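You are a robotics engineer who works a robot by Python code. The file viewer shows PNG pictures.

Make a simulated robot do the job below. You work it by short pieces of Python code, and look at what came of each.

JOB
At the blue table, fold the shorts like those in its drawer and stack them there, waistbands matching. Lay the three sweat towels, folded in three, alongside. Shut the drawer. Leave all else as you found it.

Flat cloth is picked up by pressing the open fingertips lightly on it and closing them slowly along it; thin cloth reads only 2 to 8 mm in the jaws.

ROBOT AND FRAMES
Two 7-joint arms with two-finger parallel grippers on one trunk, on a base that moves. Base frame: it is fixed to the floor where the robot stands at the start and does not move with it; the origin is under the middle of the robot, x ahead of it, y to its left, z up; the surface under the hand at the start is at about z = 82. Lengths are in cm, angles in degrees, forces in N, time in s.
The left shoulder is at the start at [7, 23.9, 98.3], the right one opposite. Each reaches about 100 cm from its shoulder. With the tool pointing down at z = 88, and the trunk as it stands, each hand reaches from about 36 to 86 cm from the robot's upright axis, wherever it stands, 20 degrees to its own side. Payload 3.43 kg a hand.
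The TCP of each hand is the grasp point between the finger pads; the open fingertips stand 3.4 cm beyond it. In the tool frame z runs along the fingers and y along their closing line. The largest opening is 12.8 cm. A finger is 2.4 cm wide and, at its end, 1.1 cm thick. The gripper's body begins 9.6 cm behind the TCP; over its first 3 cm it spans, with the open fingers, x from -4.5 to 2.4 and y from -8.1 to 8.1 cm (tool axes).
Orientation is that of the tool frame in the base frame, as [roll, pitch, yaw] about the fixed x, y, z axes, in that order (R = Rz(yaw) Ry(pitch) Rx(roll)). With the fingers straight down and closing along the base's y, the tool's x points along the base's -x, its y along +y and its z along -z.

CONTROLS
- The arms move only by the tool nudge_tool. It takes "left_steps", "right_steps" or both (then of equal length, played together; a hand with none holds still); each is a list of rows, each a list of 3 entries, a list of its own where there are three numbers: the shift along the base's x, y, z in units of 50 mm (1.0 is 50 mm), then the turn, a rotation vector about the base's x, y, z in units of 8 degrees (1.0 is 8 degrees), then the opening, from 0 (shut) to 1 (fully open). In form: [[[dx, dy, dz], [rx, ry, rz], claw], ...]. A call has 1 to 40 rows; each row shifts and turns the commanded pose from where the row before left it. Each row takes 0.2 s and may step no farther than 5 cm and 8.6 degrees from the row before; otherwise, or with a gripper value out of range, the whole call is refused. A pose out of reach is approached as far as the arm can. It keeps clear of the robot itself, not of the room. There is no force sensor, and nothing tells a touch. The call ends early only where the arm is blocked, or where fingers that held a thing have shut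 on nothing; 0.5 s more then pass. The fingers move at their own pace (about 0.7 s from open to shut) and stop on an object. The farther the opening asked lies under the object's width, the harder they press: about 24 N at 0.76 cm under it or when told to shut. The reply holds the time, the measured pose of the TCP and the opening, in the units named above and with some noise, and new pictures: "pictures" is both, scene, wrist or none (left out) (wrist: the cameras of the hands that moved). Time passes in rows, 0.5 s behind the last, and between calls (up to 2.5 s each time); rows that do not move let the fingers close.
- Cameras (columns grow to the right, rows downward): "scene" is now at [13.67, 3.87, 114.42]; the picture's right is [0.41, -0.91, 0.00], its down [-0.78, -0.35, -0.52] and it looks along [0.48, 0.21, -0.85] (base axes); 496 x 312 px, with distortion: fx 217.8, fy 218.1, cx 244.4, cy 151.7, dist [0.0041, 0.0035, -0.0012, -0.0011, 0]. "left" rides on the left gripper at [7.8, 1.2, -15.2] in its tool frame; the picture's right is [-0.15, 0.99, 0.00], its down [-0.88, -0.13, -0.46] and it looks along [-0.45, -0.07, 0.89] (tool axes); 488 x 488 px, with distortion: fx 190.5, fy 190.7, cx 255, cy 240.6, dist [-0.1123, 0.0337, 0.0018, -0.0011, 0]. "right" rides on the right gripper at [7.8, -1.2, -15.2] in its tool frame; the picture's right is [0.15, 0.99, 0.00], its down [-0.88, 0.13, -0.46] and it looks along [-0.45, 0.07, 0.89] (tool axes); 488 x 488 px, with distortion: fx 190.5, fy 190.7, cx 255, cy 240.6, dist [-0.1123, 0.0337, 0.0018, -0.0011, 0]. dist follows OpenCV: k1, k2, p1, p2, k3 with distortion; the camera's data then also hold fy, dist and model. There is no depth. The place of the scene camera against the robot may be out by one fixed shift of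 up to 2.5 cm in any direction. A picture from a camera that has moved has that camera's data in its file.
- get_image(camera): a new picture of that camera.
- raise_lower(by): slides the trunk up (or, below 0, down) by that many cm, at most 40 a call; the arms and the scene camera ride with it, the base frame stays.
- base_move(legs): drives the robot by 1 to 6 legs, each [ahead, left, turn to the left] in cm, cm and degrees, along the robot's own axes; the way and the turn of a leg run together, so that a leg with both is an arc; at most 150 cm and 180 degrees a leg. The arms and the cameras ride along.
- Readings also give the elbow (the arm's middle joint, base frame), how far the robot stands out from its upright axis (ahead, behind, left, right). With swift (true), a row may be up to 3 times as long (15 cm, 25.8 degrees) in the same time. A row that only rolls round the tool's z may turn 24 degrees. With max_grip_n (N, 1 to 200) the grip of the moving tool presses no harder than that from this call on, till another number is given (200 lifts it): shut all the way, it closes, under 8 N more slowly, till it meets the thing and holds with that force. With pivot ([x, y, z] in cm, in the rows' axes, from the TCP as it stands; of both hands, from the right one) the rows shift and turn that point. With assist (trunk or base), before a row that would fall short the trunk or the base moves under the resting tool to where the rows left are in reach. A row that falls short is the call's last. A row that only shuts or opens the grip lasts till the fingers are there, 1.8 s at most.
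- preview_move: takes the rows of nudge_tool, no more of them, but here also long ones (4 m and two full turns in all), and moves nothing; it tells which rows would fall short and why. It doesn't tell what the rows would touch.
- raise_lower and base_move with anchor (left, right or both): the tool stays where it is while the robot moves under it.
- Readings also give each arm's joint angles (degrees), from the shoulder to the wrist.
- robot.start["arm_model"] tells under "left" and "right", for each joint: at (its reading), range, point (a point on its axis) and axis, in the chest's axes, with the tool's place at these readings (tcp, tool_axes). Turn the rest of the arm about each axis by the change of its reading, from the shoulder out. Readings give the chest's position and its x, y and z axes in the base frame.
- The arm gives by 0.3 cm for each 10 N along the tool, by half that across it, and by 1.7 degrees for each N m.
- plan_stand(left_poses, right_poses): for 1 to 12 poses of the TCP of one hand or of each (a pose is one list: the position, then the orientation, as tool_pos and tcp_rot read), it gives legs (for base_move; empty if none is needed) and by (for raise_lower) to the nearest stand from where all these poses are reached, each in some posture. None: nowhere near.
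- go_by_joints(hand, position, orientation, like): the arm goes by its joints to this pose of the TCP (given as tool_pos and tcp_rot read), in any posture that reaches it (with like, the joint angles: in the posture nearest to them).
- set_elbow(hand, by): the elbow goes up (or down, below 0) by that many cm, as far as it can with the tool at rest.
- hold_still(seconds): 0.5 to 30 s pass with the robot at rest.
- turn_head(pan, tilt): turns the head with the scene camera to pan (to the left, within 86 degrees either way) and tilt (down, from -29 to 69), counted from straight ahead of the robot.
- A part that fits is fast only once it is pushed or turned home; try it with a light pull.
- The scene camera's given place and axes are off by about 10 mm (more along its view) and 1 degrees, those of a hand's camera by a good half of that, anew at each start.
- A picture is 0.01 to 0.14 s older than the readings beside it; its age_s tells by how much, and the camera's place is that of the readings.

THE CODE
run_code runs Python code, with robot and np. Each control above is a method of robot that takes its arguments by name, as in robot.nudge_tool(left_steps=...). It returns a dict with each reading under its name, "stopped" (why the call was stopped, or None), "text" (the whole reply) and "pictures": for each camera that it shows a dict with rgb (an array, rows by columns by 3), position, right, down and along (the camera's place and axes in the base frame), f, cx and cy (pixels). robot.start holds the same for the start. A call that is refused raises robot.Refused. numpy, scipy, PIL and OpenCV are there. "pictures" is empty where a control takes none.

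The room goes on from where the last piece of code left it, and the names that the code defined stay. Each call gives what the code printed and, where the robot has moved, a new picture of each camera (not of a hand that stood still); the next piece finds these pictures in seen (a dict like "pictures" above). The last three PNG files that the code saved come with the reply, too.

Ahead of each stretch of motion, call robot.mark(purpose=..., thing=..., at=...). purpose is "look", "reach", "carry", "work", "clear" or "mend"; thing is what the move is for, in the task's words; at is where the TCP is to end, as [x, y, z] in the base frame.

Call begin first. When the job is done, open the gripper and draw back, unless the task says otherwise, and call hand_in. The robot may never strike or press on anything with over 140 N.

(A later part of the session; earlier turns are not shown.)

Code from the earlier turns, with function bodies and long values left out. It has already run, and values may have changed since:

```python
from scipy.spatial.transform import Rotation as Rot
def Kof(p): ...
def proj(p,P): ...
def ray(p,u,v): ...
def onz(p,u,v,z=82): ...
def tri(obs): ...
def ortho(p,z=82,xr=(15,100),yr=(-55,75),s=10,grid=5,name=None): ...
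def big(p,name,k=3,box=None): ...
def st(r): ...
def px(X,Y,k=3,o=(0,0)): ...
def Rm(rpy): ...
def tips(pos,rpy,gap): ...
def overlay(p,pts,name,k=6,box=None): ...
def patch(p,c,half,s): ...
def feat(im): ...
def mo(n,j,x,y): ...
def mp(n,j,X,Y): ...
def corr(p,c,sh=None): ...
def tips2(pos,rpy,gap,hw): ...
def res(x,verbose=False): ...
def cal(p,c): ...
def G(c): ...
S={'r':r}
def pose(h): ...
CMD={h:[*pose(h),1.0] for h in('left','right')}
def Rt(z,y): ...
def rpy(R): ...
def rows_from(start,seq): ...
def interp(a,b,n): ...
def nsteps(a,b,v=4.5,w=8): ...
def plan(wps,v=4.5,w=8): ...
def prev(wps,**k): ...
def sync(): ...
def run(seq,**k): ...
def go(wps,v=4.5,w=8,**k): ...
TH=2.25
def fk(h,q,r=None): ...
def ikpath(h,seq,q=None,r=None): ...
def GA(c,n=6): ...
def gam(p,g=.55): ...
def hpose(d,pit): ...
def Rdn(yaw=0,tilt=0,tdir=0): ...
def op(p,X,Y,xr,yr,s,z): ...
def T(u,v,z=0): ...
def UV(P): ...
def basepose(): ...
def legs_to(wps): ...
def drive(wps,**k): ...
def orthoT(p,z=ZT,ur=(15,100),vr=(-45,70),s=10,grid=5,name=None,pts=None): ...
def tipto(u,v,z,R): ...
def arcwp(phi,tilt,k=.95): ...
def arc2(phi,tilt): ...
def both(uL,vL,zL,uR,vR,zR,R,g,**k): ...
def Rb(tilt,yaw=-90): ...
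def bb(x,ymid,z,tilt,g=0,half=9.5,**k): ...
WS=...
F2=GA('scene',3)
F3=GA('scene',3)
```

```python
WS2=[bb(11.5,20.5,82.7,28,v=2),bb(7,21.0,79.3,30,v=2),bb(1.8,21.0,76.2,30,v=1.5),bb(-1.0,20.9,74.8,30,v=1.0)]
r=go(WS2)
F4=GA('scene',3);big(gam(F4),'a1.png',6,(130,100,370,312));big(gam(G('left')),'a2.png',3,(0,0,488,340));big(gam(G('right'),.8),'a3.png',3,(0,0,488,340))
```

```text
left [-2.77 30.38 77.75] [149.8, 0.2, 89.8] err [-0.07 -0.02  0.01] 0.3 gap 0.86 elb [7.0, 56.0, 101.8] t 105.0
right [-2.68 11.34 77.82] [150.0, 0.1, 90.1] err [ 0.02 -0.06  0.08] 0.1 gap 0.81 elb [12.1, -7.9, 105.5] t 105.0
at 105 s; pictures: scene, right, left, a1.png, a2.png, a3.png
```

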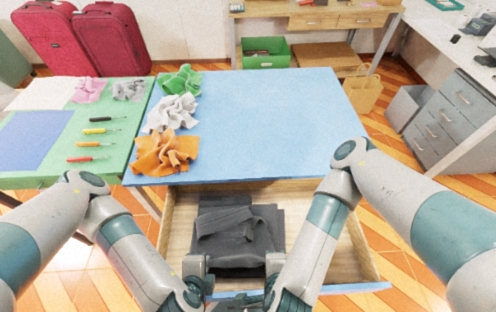

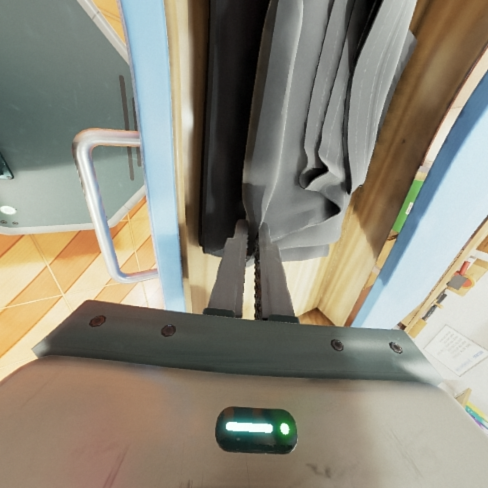

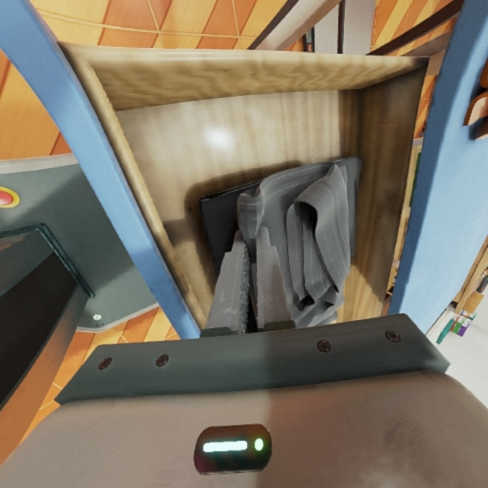

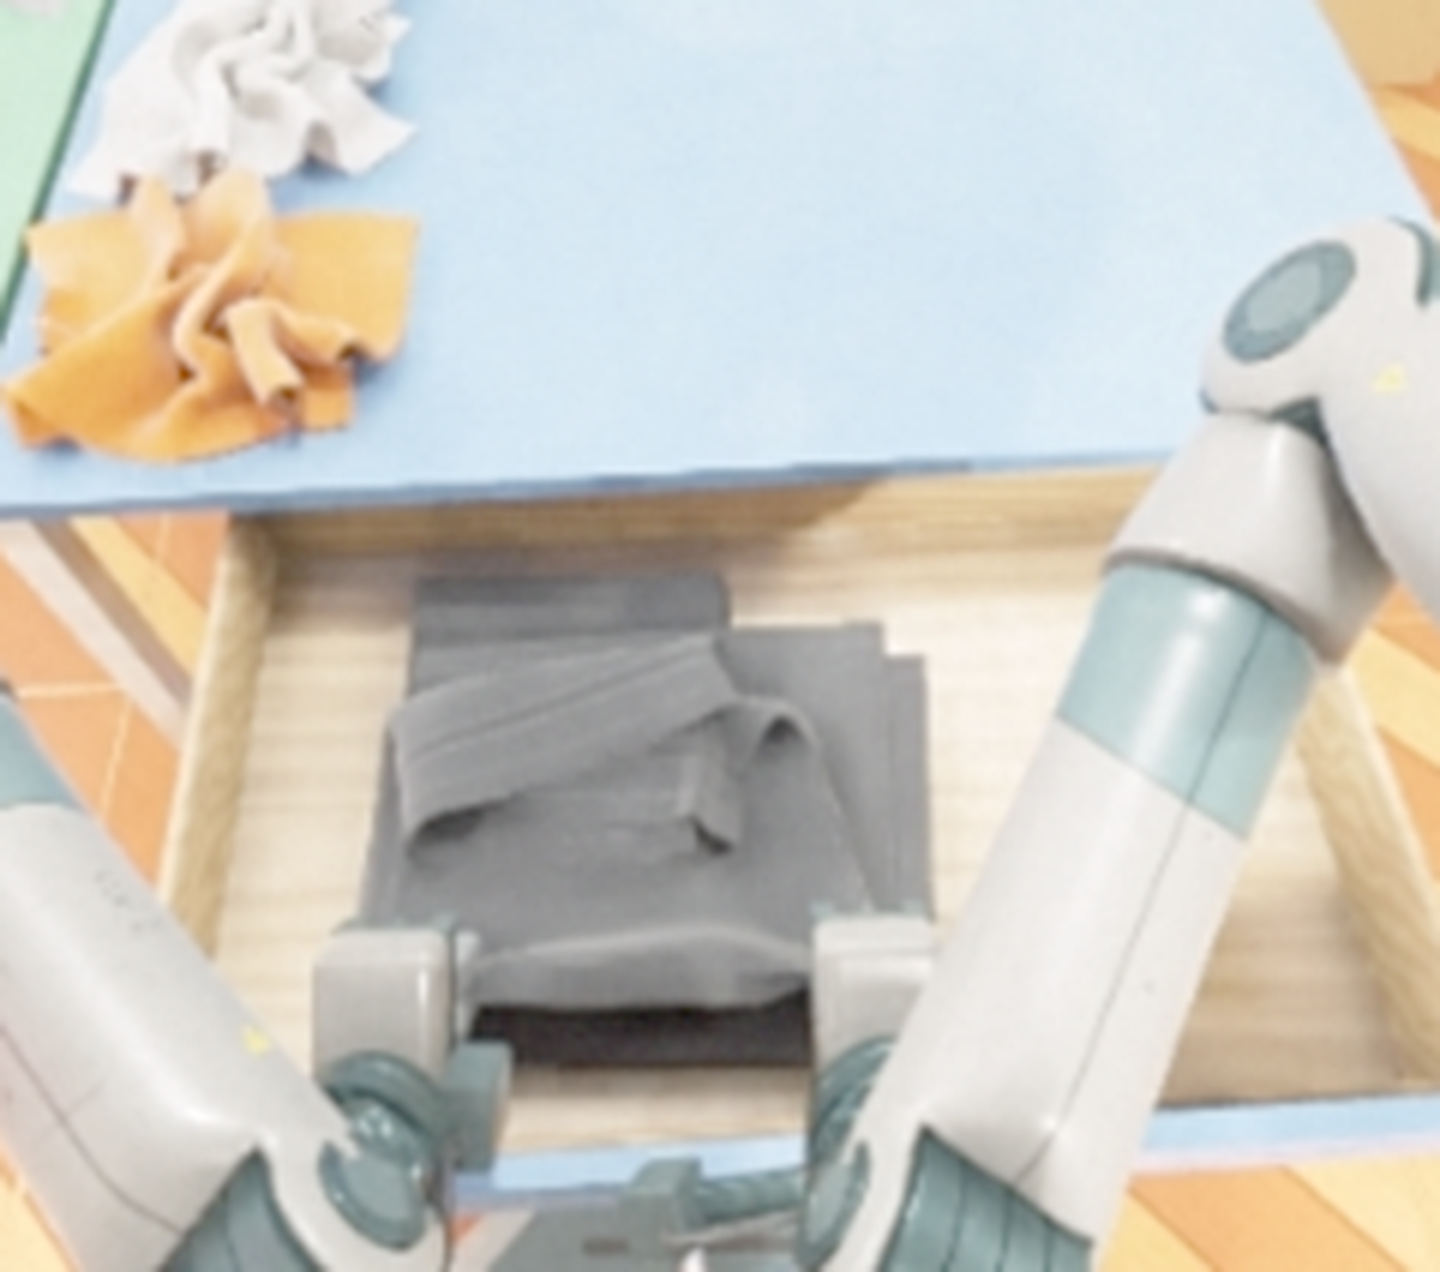

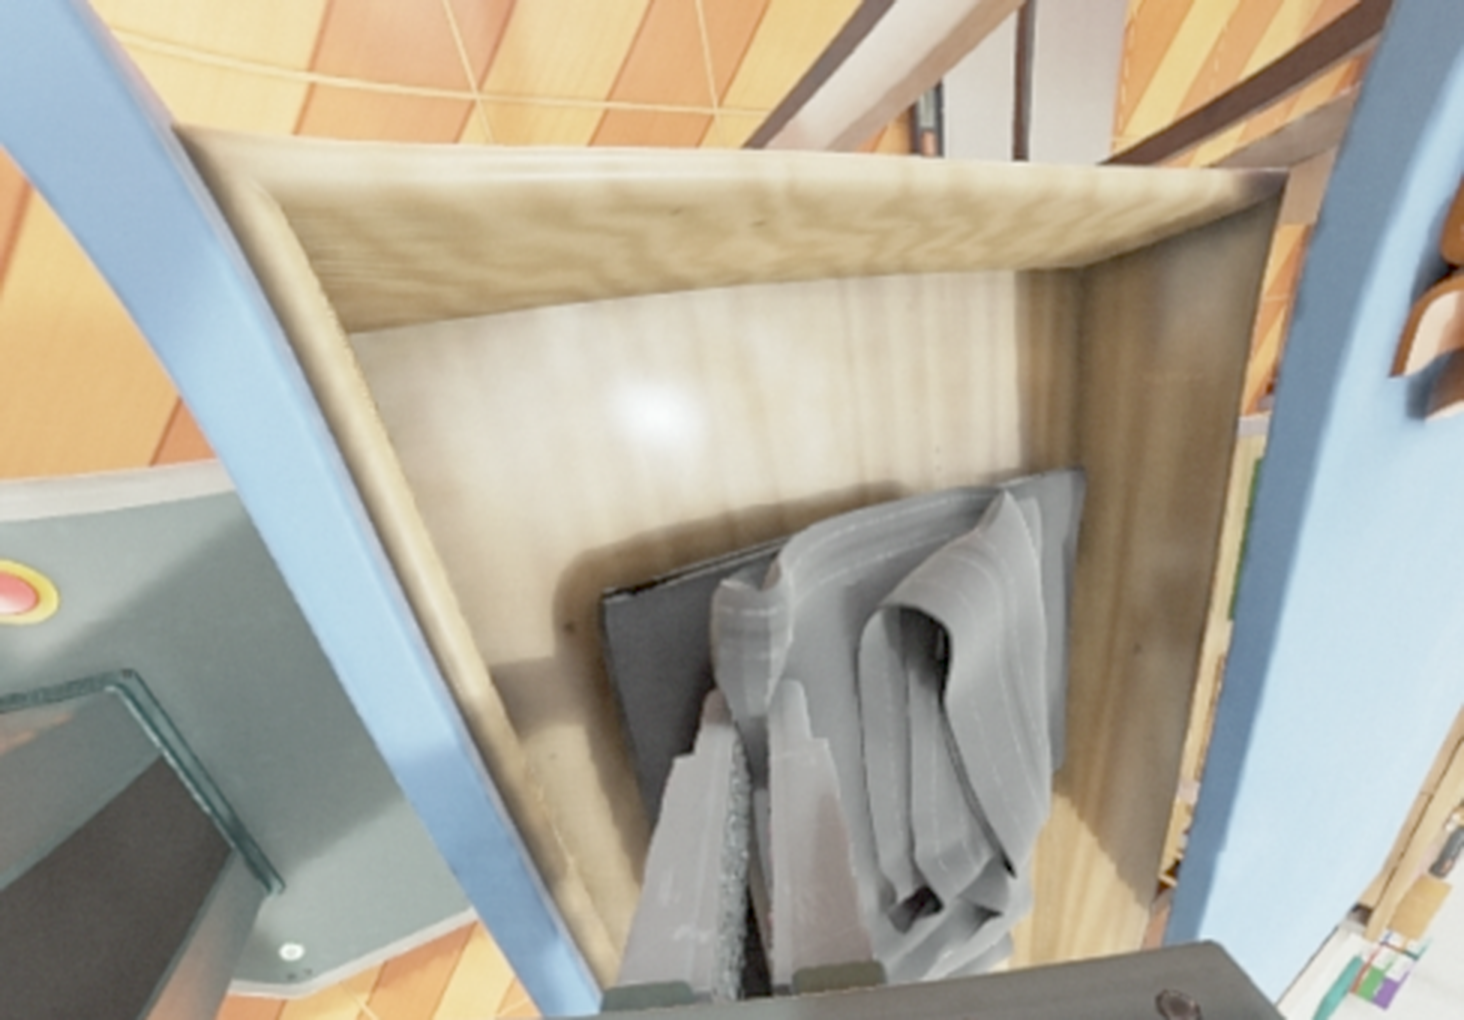

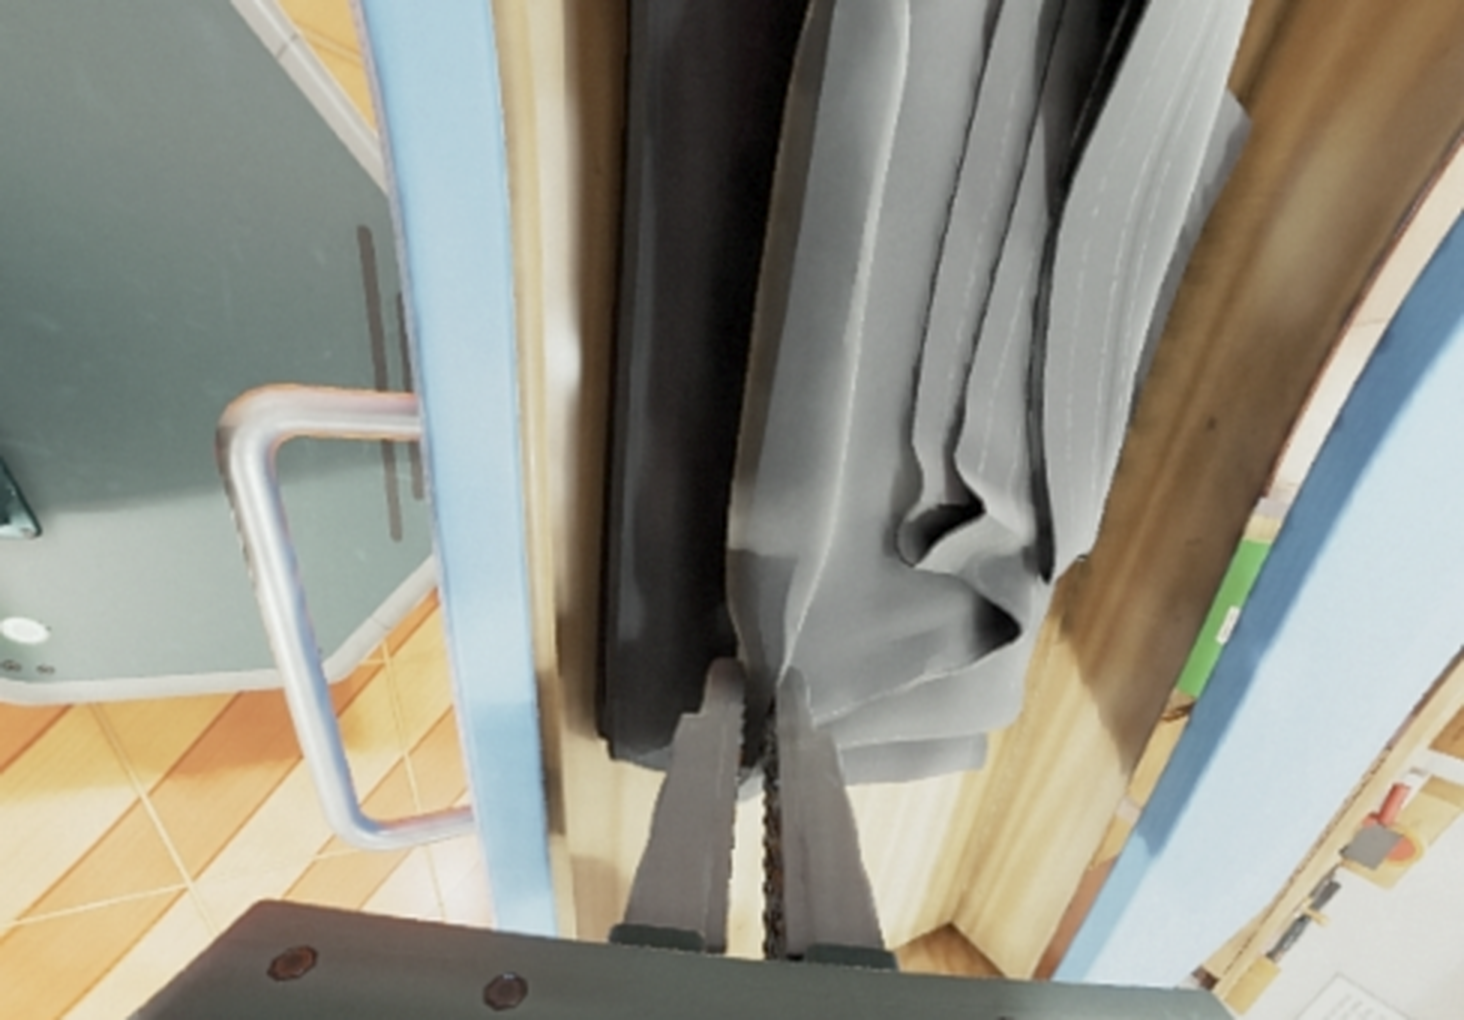

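```python
robot.mark(purpose='mend',thing='shorts',at=bb(15.5,20.9,88.3,20)['left'][0].tolist())
WS3=[bb(2,20.9,80,28,v=2),bb(7,20.9,84.5,25,v=2),bb(12,20.9,87.3,22,v=2),bb(15.5,20.9,88.3,20,v=1.5)]
r=go(WS3)
big(gam(G('left')),'a2.png',4,(80,60,440,340));big(gam(G('right'),.8),'a3.png',3,(0,0,488,340))
```

```text
left [-0.29 30.33 81.84] [151.6, 0.1, 90.1] err [-14.63  -0.07  -9.65] 8.4 gap 0.86 elb [8.9, 56.9, 104.7] t 106.5
right [ 0.43 11.36 83.07] [152.2, 0.0, 89.9] err [-13.91  -0.04  -8.42] 7.8 gap 0.81 elb [14.8, -9.5, 110.8] t 106.5
at 106 s; pictures: scene, right, left, a2.png, a3.png
```

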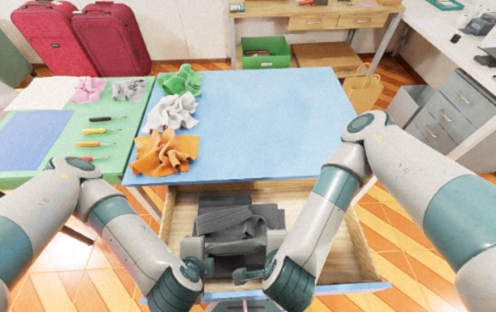

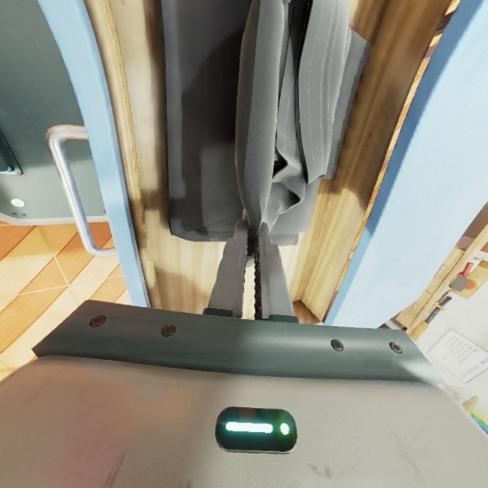

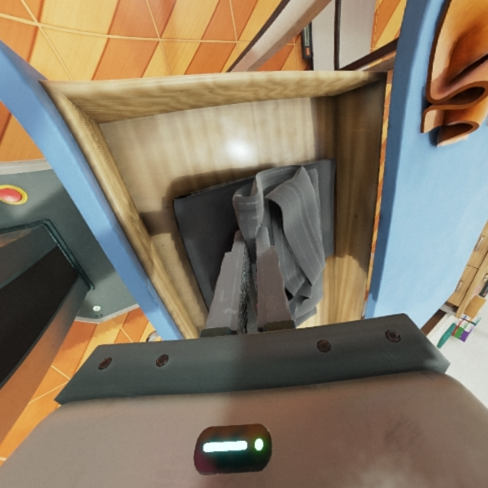

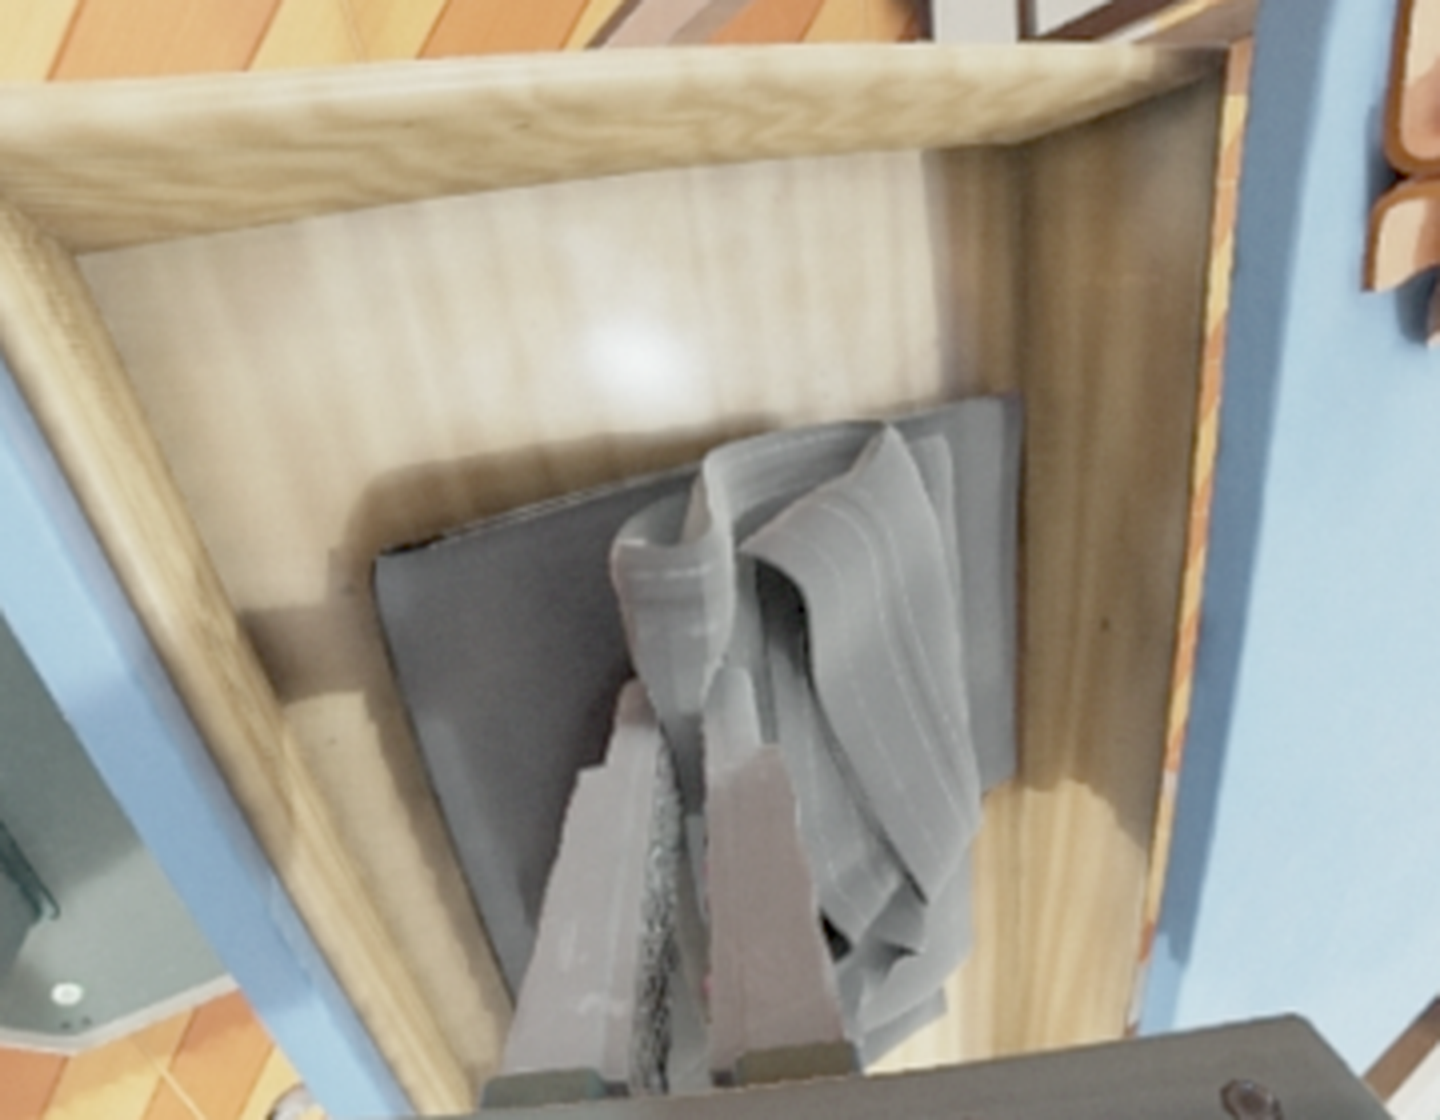

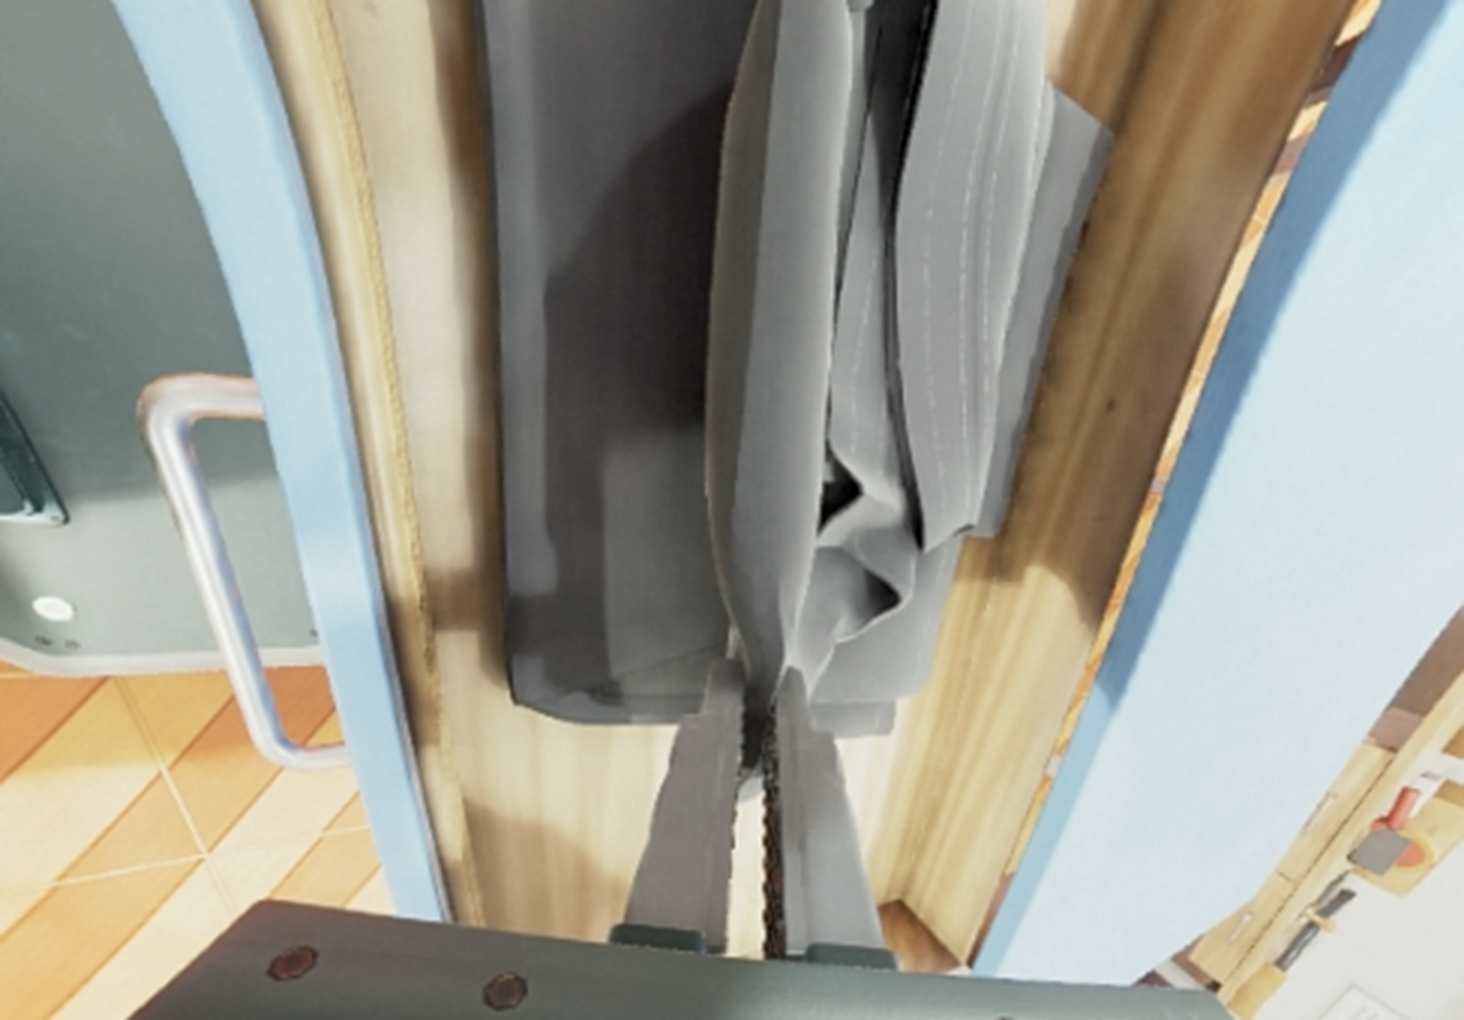

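```python
print(r['text']);print([k for k in r])
sync()
WS3=[bb(3.5,20.9,80.3,25,v=2),bb(7.5,20.9,84.2,22,v=2),bb(12,20.9,87.3,20,v=2),bb(15.5,20.9,88.3,20,v=1.5)]
prev(WS3)
```

```text
clock: 106.5
left_tool_pos: [-0.29, 30.33, 81.84]
left_tcp_rot: [151.6, 0.1, 90.1]
left_finger_gap: 0.86
left_joint angles: [56.8, 23.2, -125.6, 144.2, 11.2, -109.4, 37.0]
left_elbow: [8.9, 56.9, 104.7]
left hand out of reach, approached as far as the arm can: row 4 (row 4: joint 4 at its end (1 is at the shoulder); short by 1.3 cm and 0.0 degrees)
right_tool_pos: [0.43, 11.36, 83.07]
right_tcp_rot: [152.2, 0.0, 89.9]
right_finger_gap: 0.81
right_joint angles: [68.6, 8.7, -132.3, 141.9, -155.2, 105.6, 53.7]
right_elbow: [14.8, -9.5, 110.8]
left joints allow a turn about the tool's z of: [230.0, -250.0]
right joints allow a turn about the tool's z of: [140.0, -240.0]
trunk travel left (down, up): [-76.5, 17.5]
robot x, y, heading: [-31.02, 18.4, -0.4]
stands out: [55.0, 30.0, 47.0, 37.0]
chest position: [-30.61, 18.74, 128.39]
chest axes: [[1.0, -0.0027, -0.0032], [0.0027, 1.0, -0.0005], [0.0032, 0.0005, 1.0]]
head pan, tilt: [0.1, 52.1]
['stopped', 'text', 'clock', 'left_tool_pos', 'left_tcp_rot', 'left_finger_gap', 'left_joint angles', 'left_elbow', 'left hand out of reach, approached as far as the arm can', 'right_tool_pos', 'right_tcp_rot', 'right_finger_gap', 'right_joint angles', 'right_elbow', "left joints allow a turn about the tool's z of", "right joints allow a turn about the tool's z of", 'trunk travel left (down, up)', 'robot x, y, heading', 'stands out', 'chest position', 'chest axes', 'head pan, tilt', 'pictures']
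every row is in reach
at 106 s; pictures: scene
```

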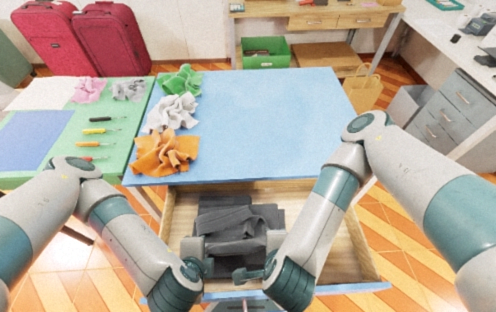

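```python
def run(seq,**k):
    n=len(next(iter(seq.values())))
    for i in range(0,n,40):
        r=robot.nudge_tool(**{h+'_steps':rows_from(CMD[h],q[i:i+40]) for h,q in seq.items()},**k); S['r']=r
        for h,q in seq.items(): CMD[h]=list(q[min(i+40,n)-1])
        if r['stopped'] or any('out of reach' in kk for kk in r): print(r['text']); sync(); raise RuntimeError('ended early: '+str(r['stopped']))
    for h in seq:
        p,R=pose(h); print(h,'uv',UV(p),r[h+'_tcp_rot'],'err',np.round(p-CMD[h][0],2),round(np.degrees(Rot.from_matrix(R@CMD[h][1].T).magnitude()),1),'gap',r[h+'_finger_gap'],'q',np.round(r[h+'_joint angles']).astype(int),'t',r['clock'])
    return r
def ok(wps,v=4.5,w=8):
    seq=plan(wps,v,w);n=len(next(iter(seq.values())))
    if n>40:
        k=int(np.ceil(n/39));seq={h:q[k-1::k]+([q[-1]] if n%k else []) for h,q in seq.items()}
    t=robot.preview_move(**{h+'_steps':rows_from(CMD[h],q) for h,q in seq.items()})['text']
    if 'every row' not in t: print(n,t)
    return 'every row' in t
def gos(wps,v=4.5,w=8,**k):
    if not ok(wps,v,w): raise RuntimeError('not in reach; nothing moved')
    return go(wps,v,w,**k)
r=gos(WS3)
big(gam(G('left')),'a2.png',4,(80,60,440,340));big(gam(G('right'),.8),'a3.png',3,(0,0,488,340))
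```

```text
left uv [15.6  29.73 91.47] [160.0, -0.1, 89.8] err [ 0.08 -0.08 -0.02] 0.2 gap 0.86 q [  79   32 -108  136   47  -88   20] t 109.2
right uv [14.83 10.74 91.48] [160.0, 0.0, 90.1] err [ 0.06 -0.09 -0.01] 0.1 gap 0.81 q [  90   21 -119  133 -130   79   31] t 109.2
at 110 s; pictures: scene, right, left, a2.png, a3.png
```

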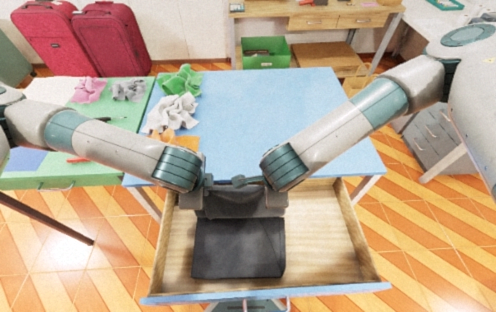

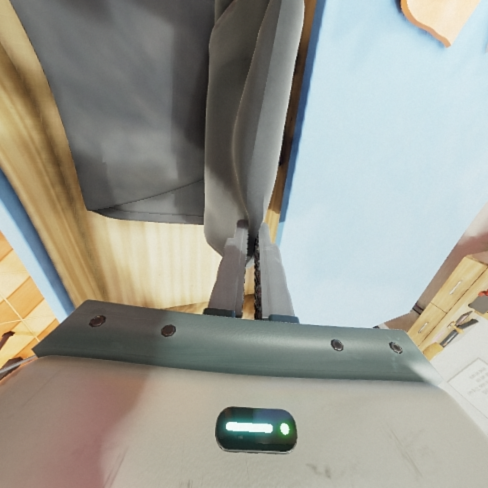

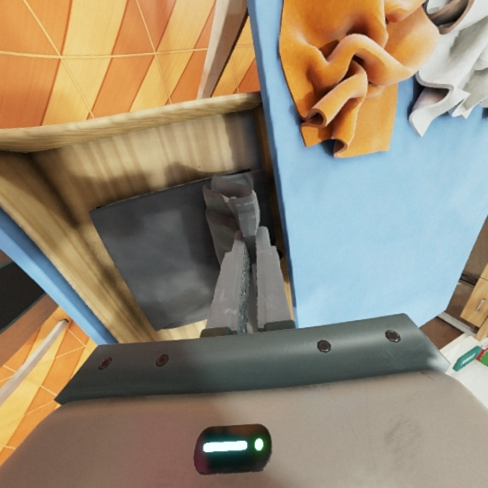

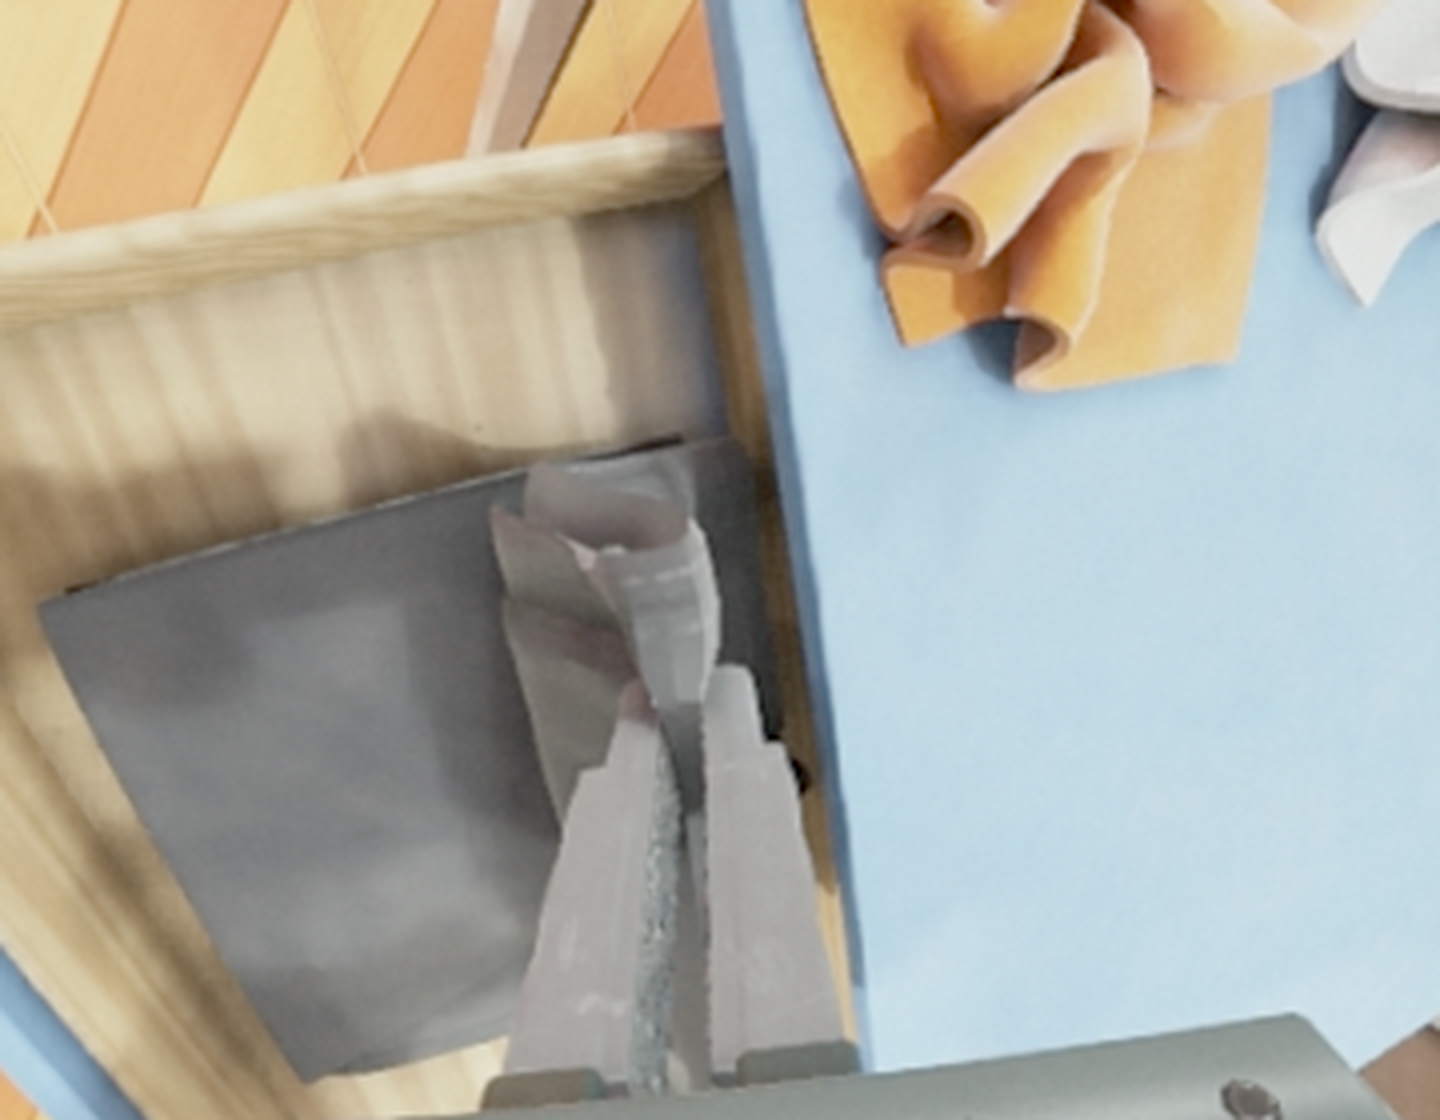

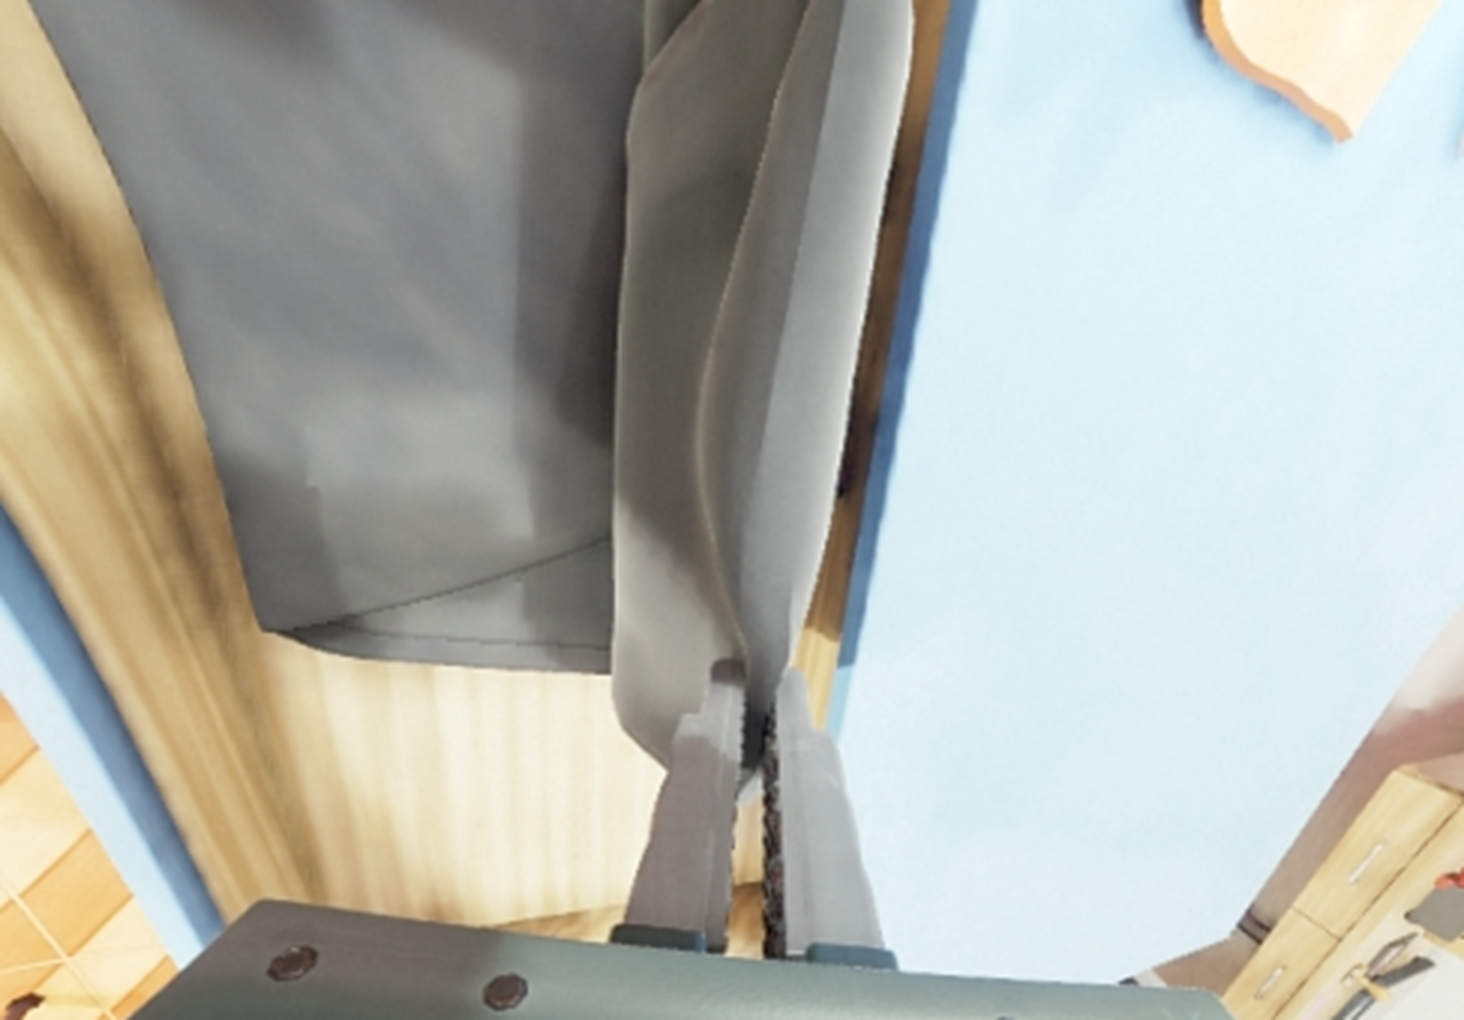

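```python
L8=GA('left',8);q=dict(L8);q['rgb']=np.clip(255*((L8['rgb']/255.)**.6-.25)*2.0,0,255).astype(np.uint8);big(q,'a1.png',12,(185,150,295,260))
for z in(72.3,73.5,75): print(z,[onz(L8,*px(X,Y,4,(80,60)),z) for X,Y in[(680,450),(530,470),(495,510),(735,440)]])
F5=GA('scene',6);big(gam(F5,.45),'a2.png',10,(170,160,310,250))
```

```text
72.3 [array([21.32, 34.82, 72.3 ]), array([14.76, 35.31, 72.3 ]), array([12.96, 34.05, 72.3 ]), array([23.93, 34.77, 72.3 ])]
73.5 [array([20.94, 34.97, 73.5 ]), array([14.61, 35.44, 73.5 ]), array([12.88, 34.22, 73.5 ]), array([23.46, 34.91, 73.5 ])]
75 [array([20.46, 35.15, 75.  ]), array([14.44, 35.6 , 75.  ]), array([12.78, 34.44, 75.  ]), array([22.86, 35.1 , 75.  ])]
at 110 s; pictures: a1.png, a2.png
```

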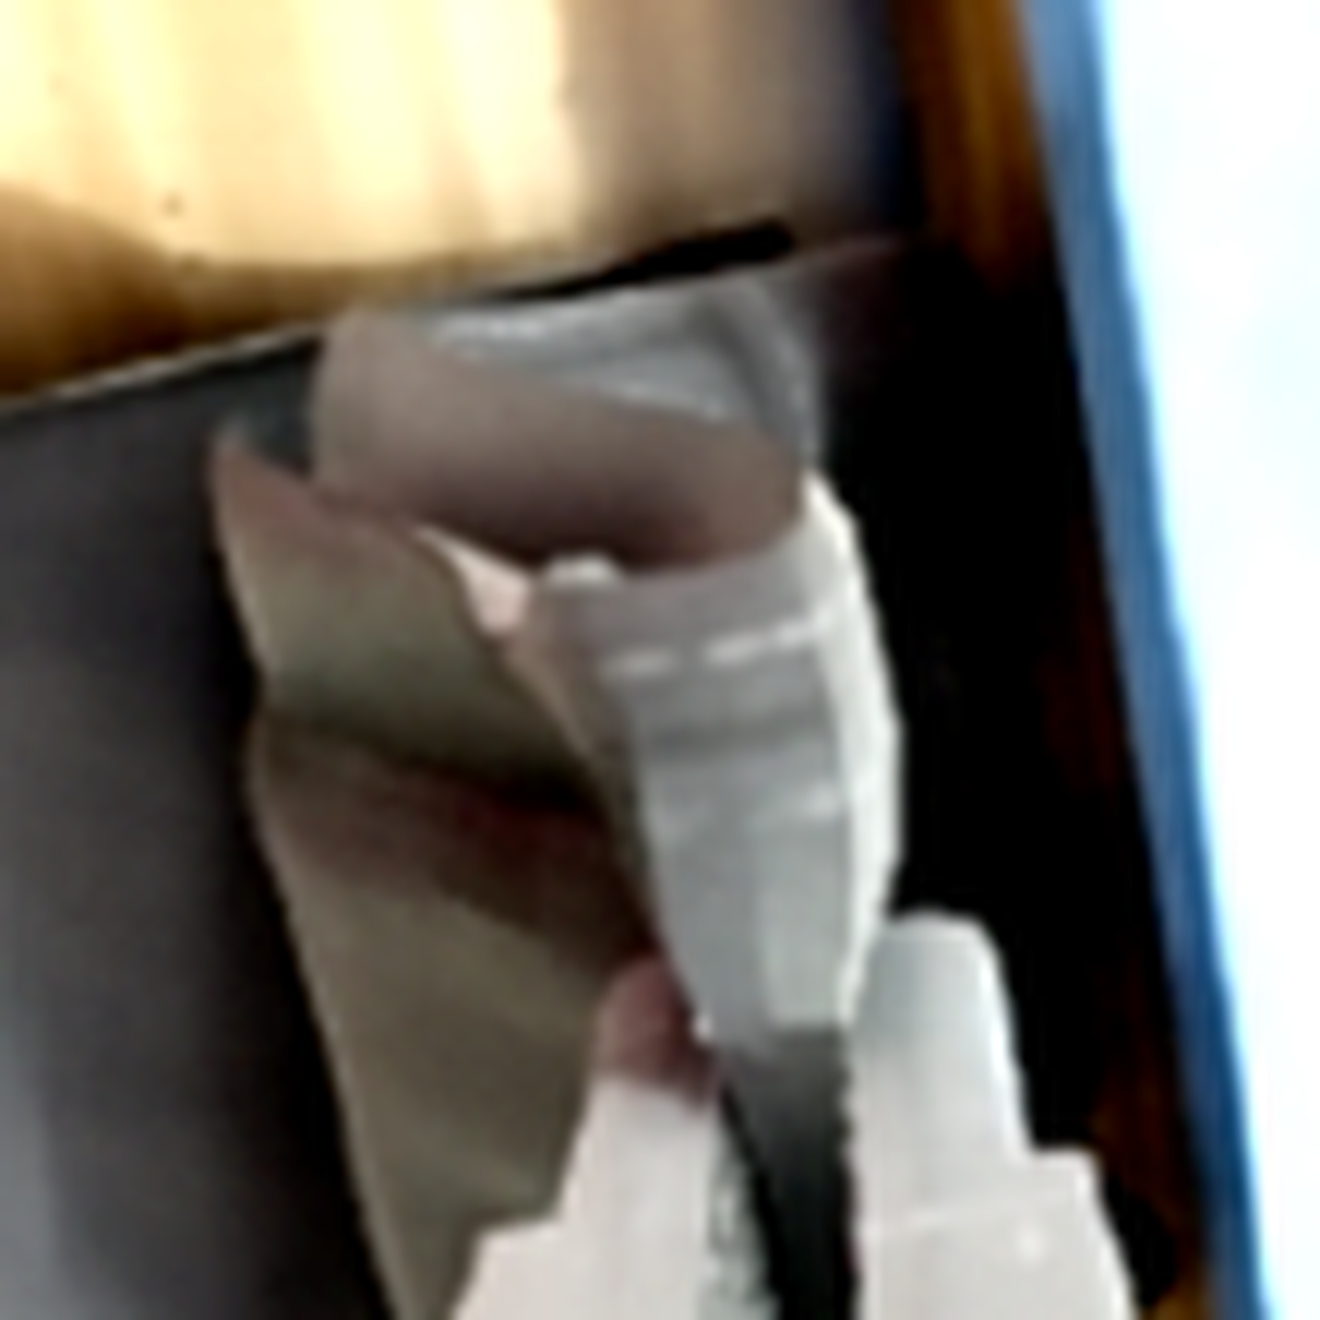

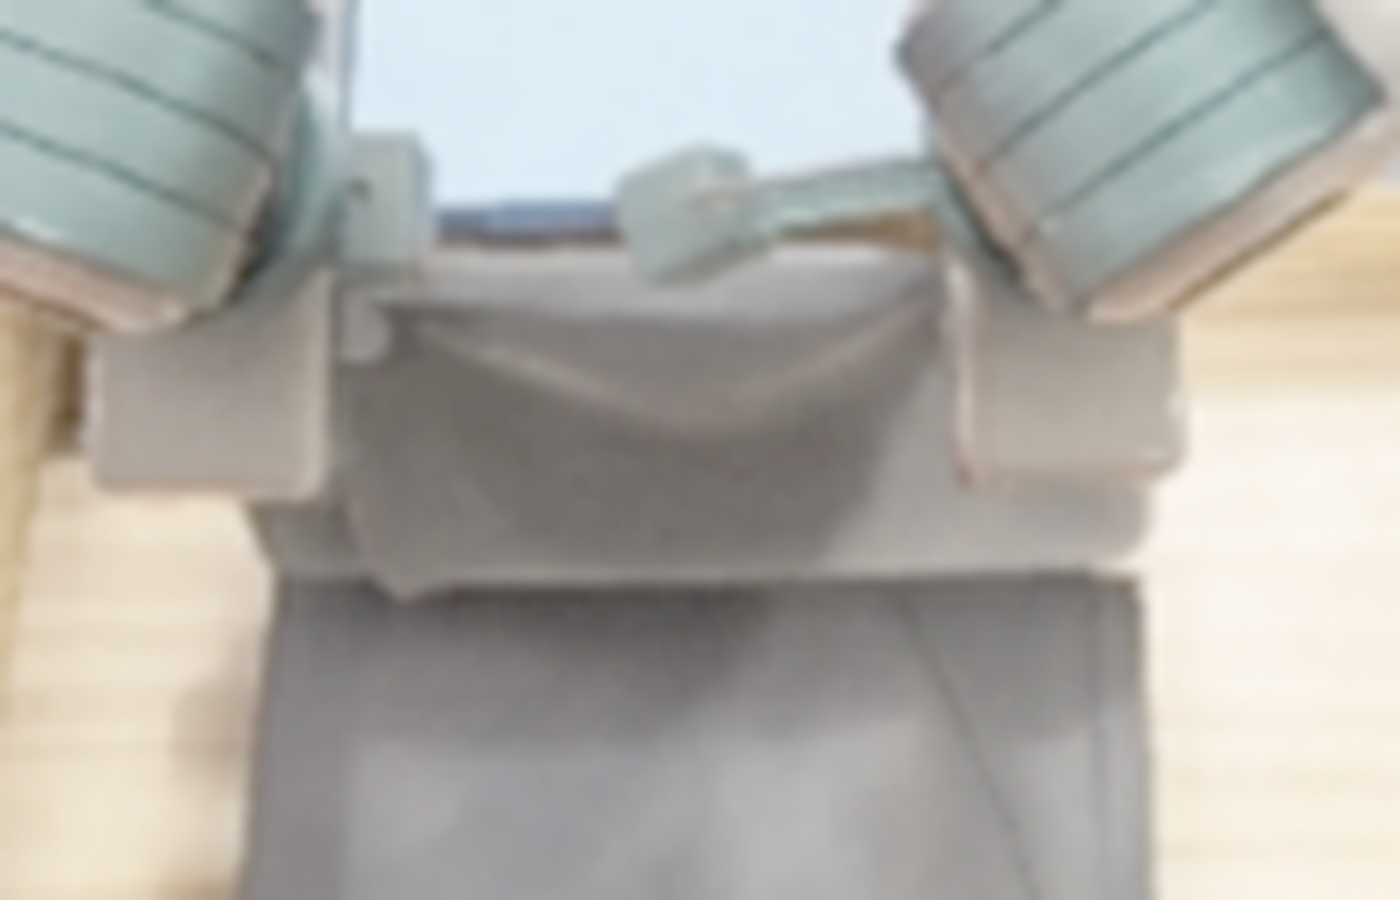

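```python
robot.mark(purpose='carry',thing='shorts',at=bb(-1,20.9,74.7,27)['left'][0].tolist())
r=gos([bb(11.5,20.9,87,20,v=1.5),bb(7,20.9,84,20,v=1.8),bb(2.5,20.9,79.6,22,v=1.8),bb(-1,20.9,74.7,27,v=1.5)])
F4=GA('scene',3);big(gam(F4),'a1.png',6,(130,100,370,312));big(gam(G('left')),'a2.png',4,(80,60,440,340));big(gam(G('right'),.8),'a3.png',3,(0,0,488,340))
```

```text
left uv [-1.2  30.42 77.71] [153.2, 0.0, 89.7] err [ 0.15 -0.05 -0.02] 0.4 gap 0.86 q [  53   23 -129  140    7 -106   37] t 113.4
right uv [-2.03 11.44 77.75] [152.8, -0.1, 90.1] err [ 0.06 -0.05  0.02] 0.2 gap 0.81 q [  62    8 -137  136 -162  104   54] t 113.4
at 113 s; pictures: scene, right, left, a1.png, a2.png, a3.png
```

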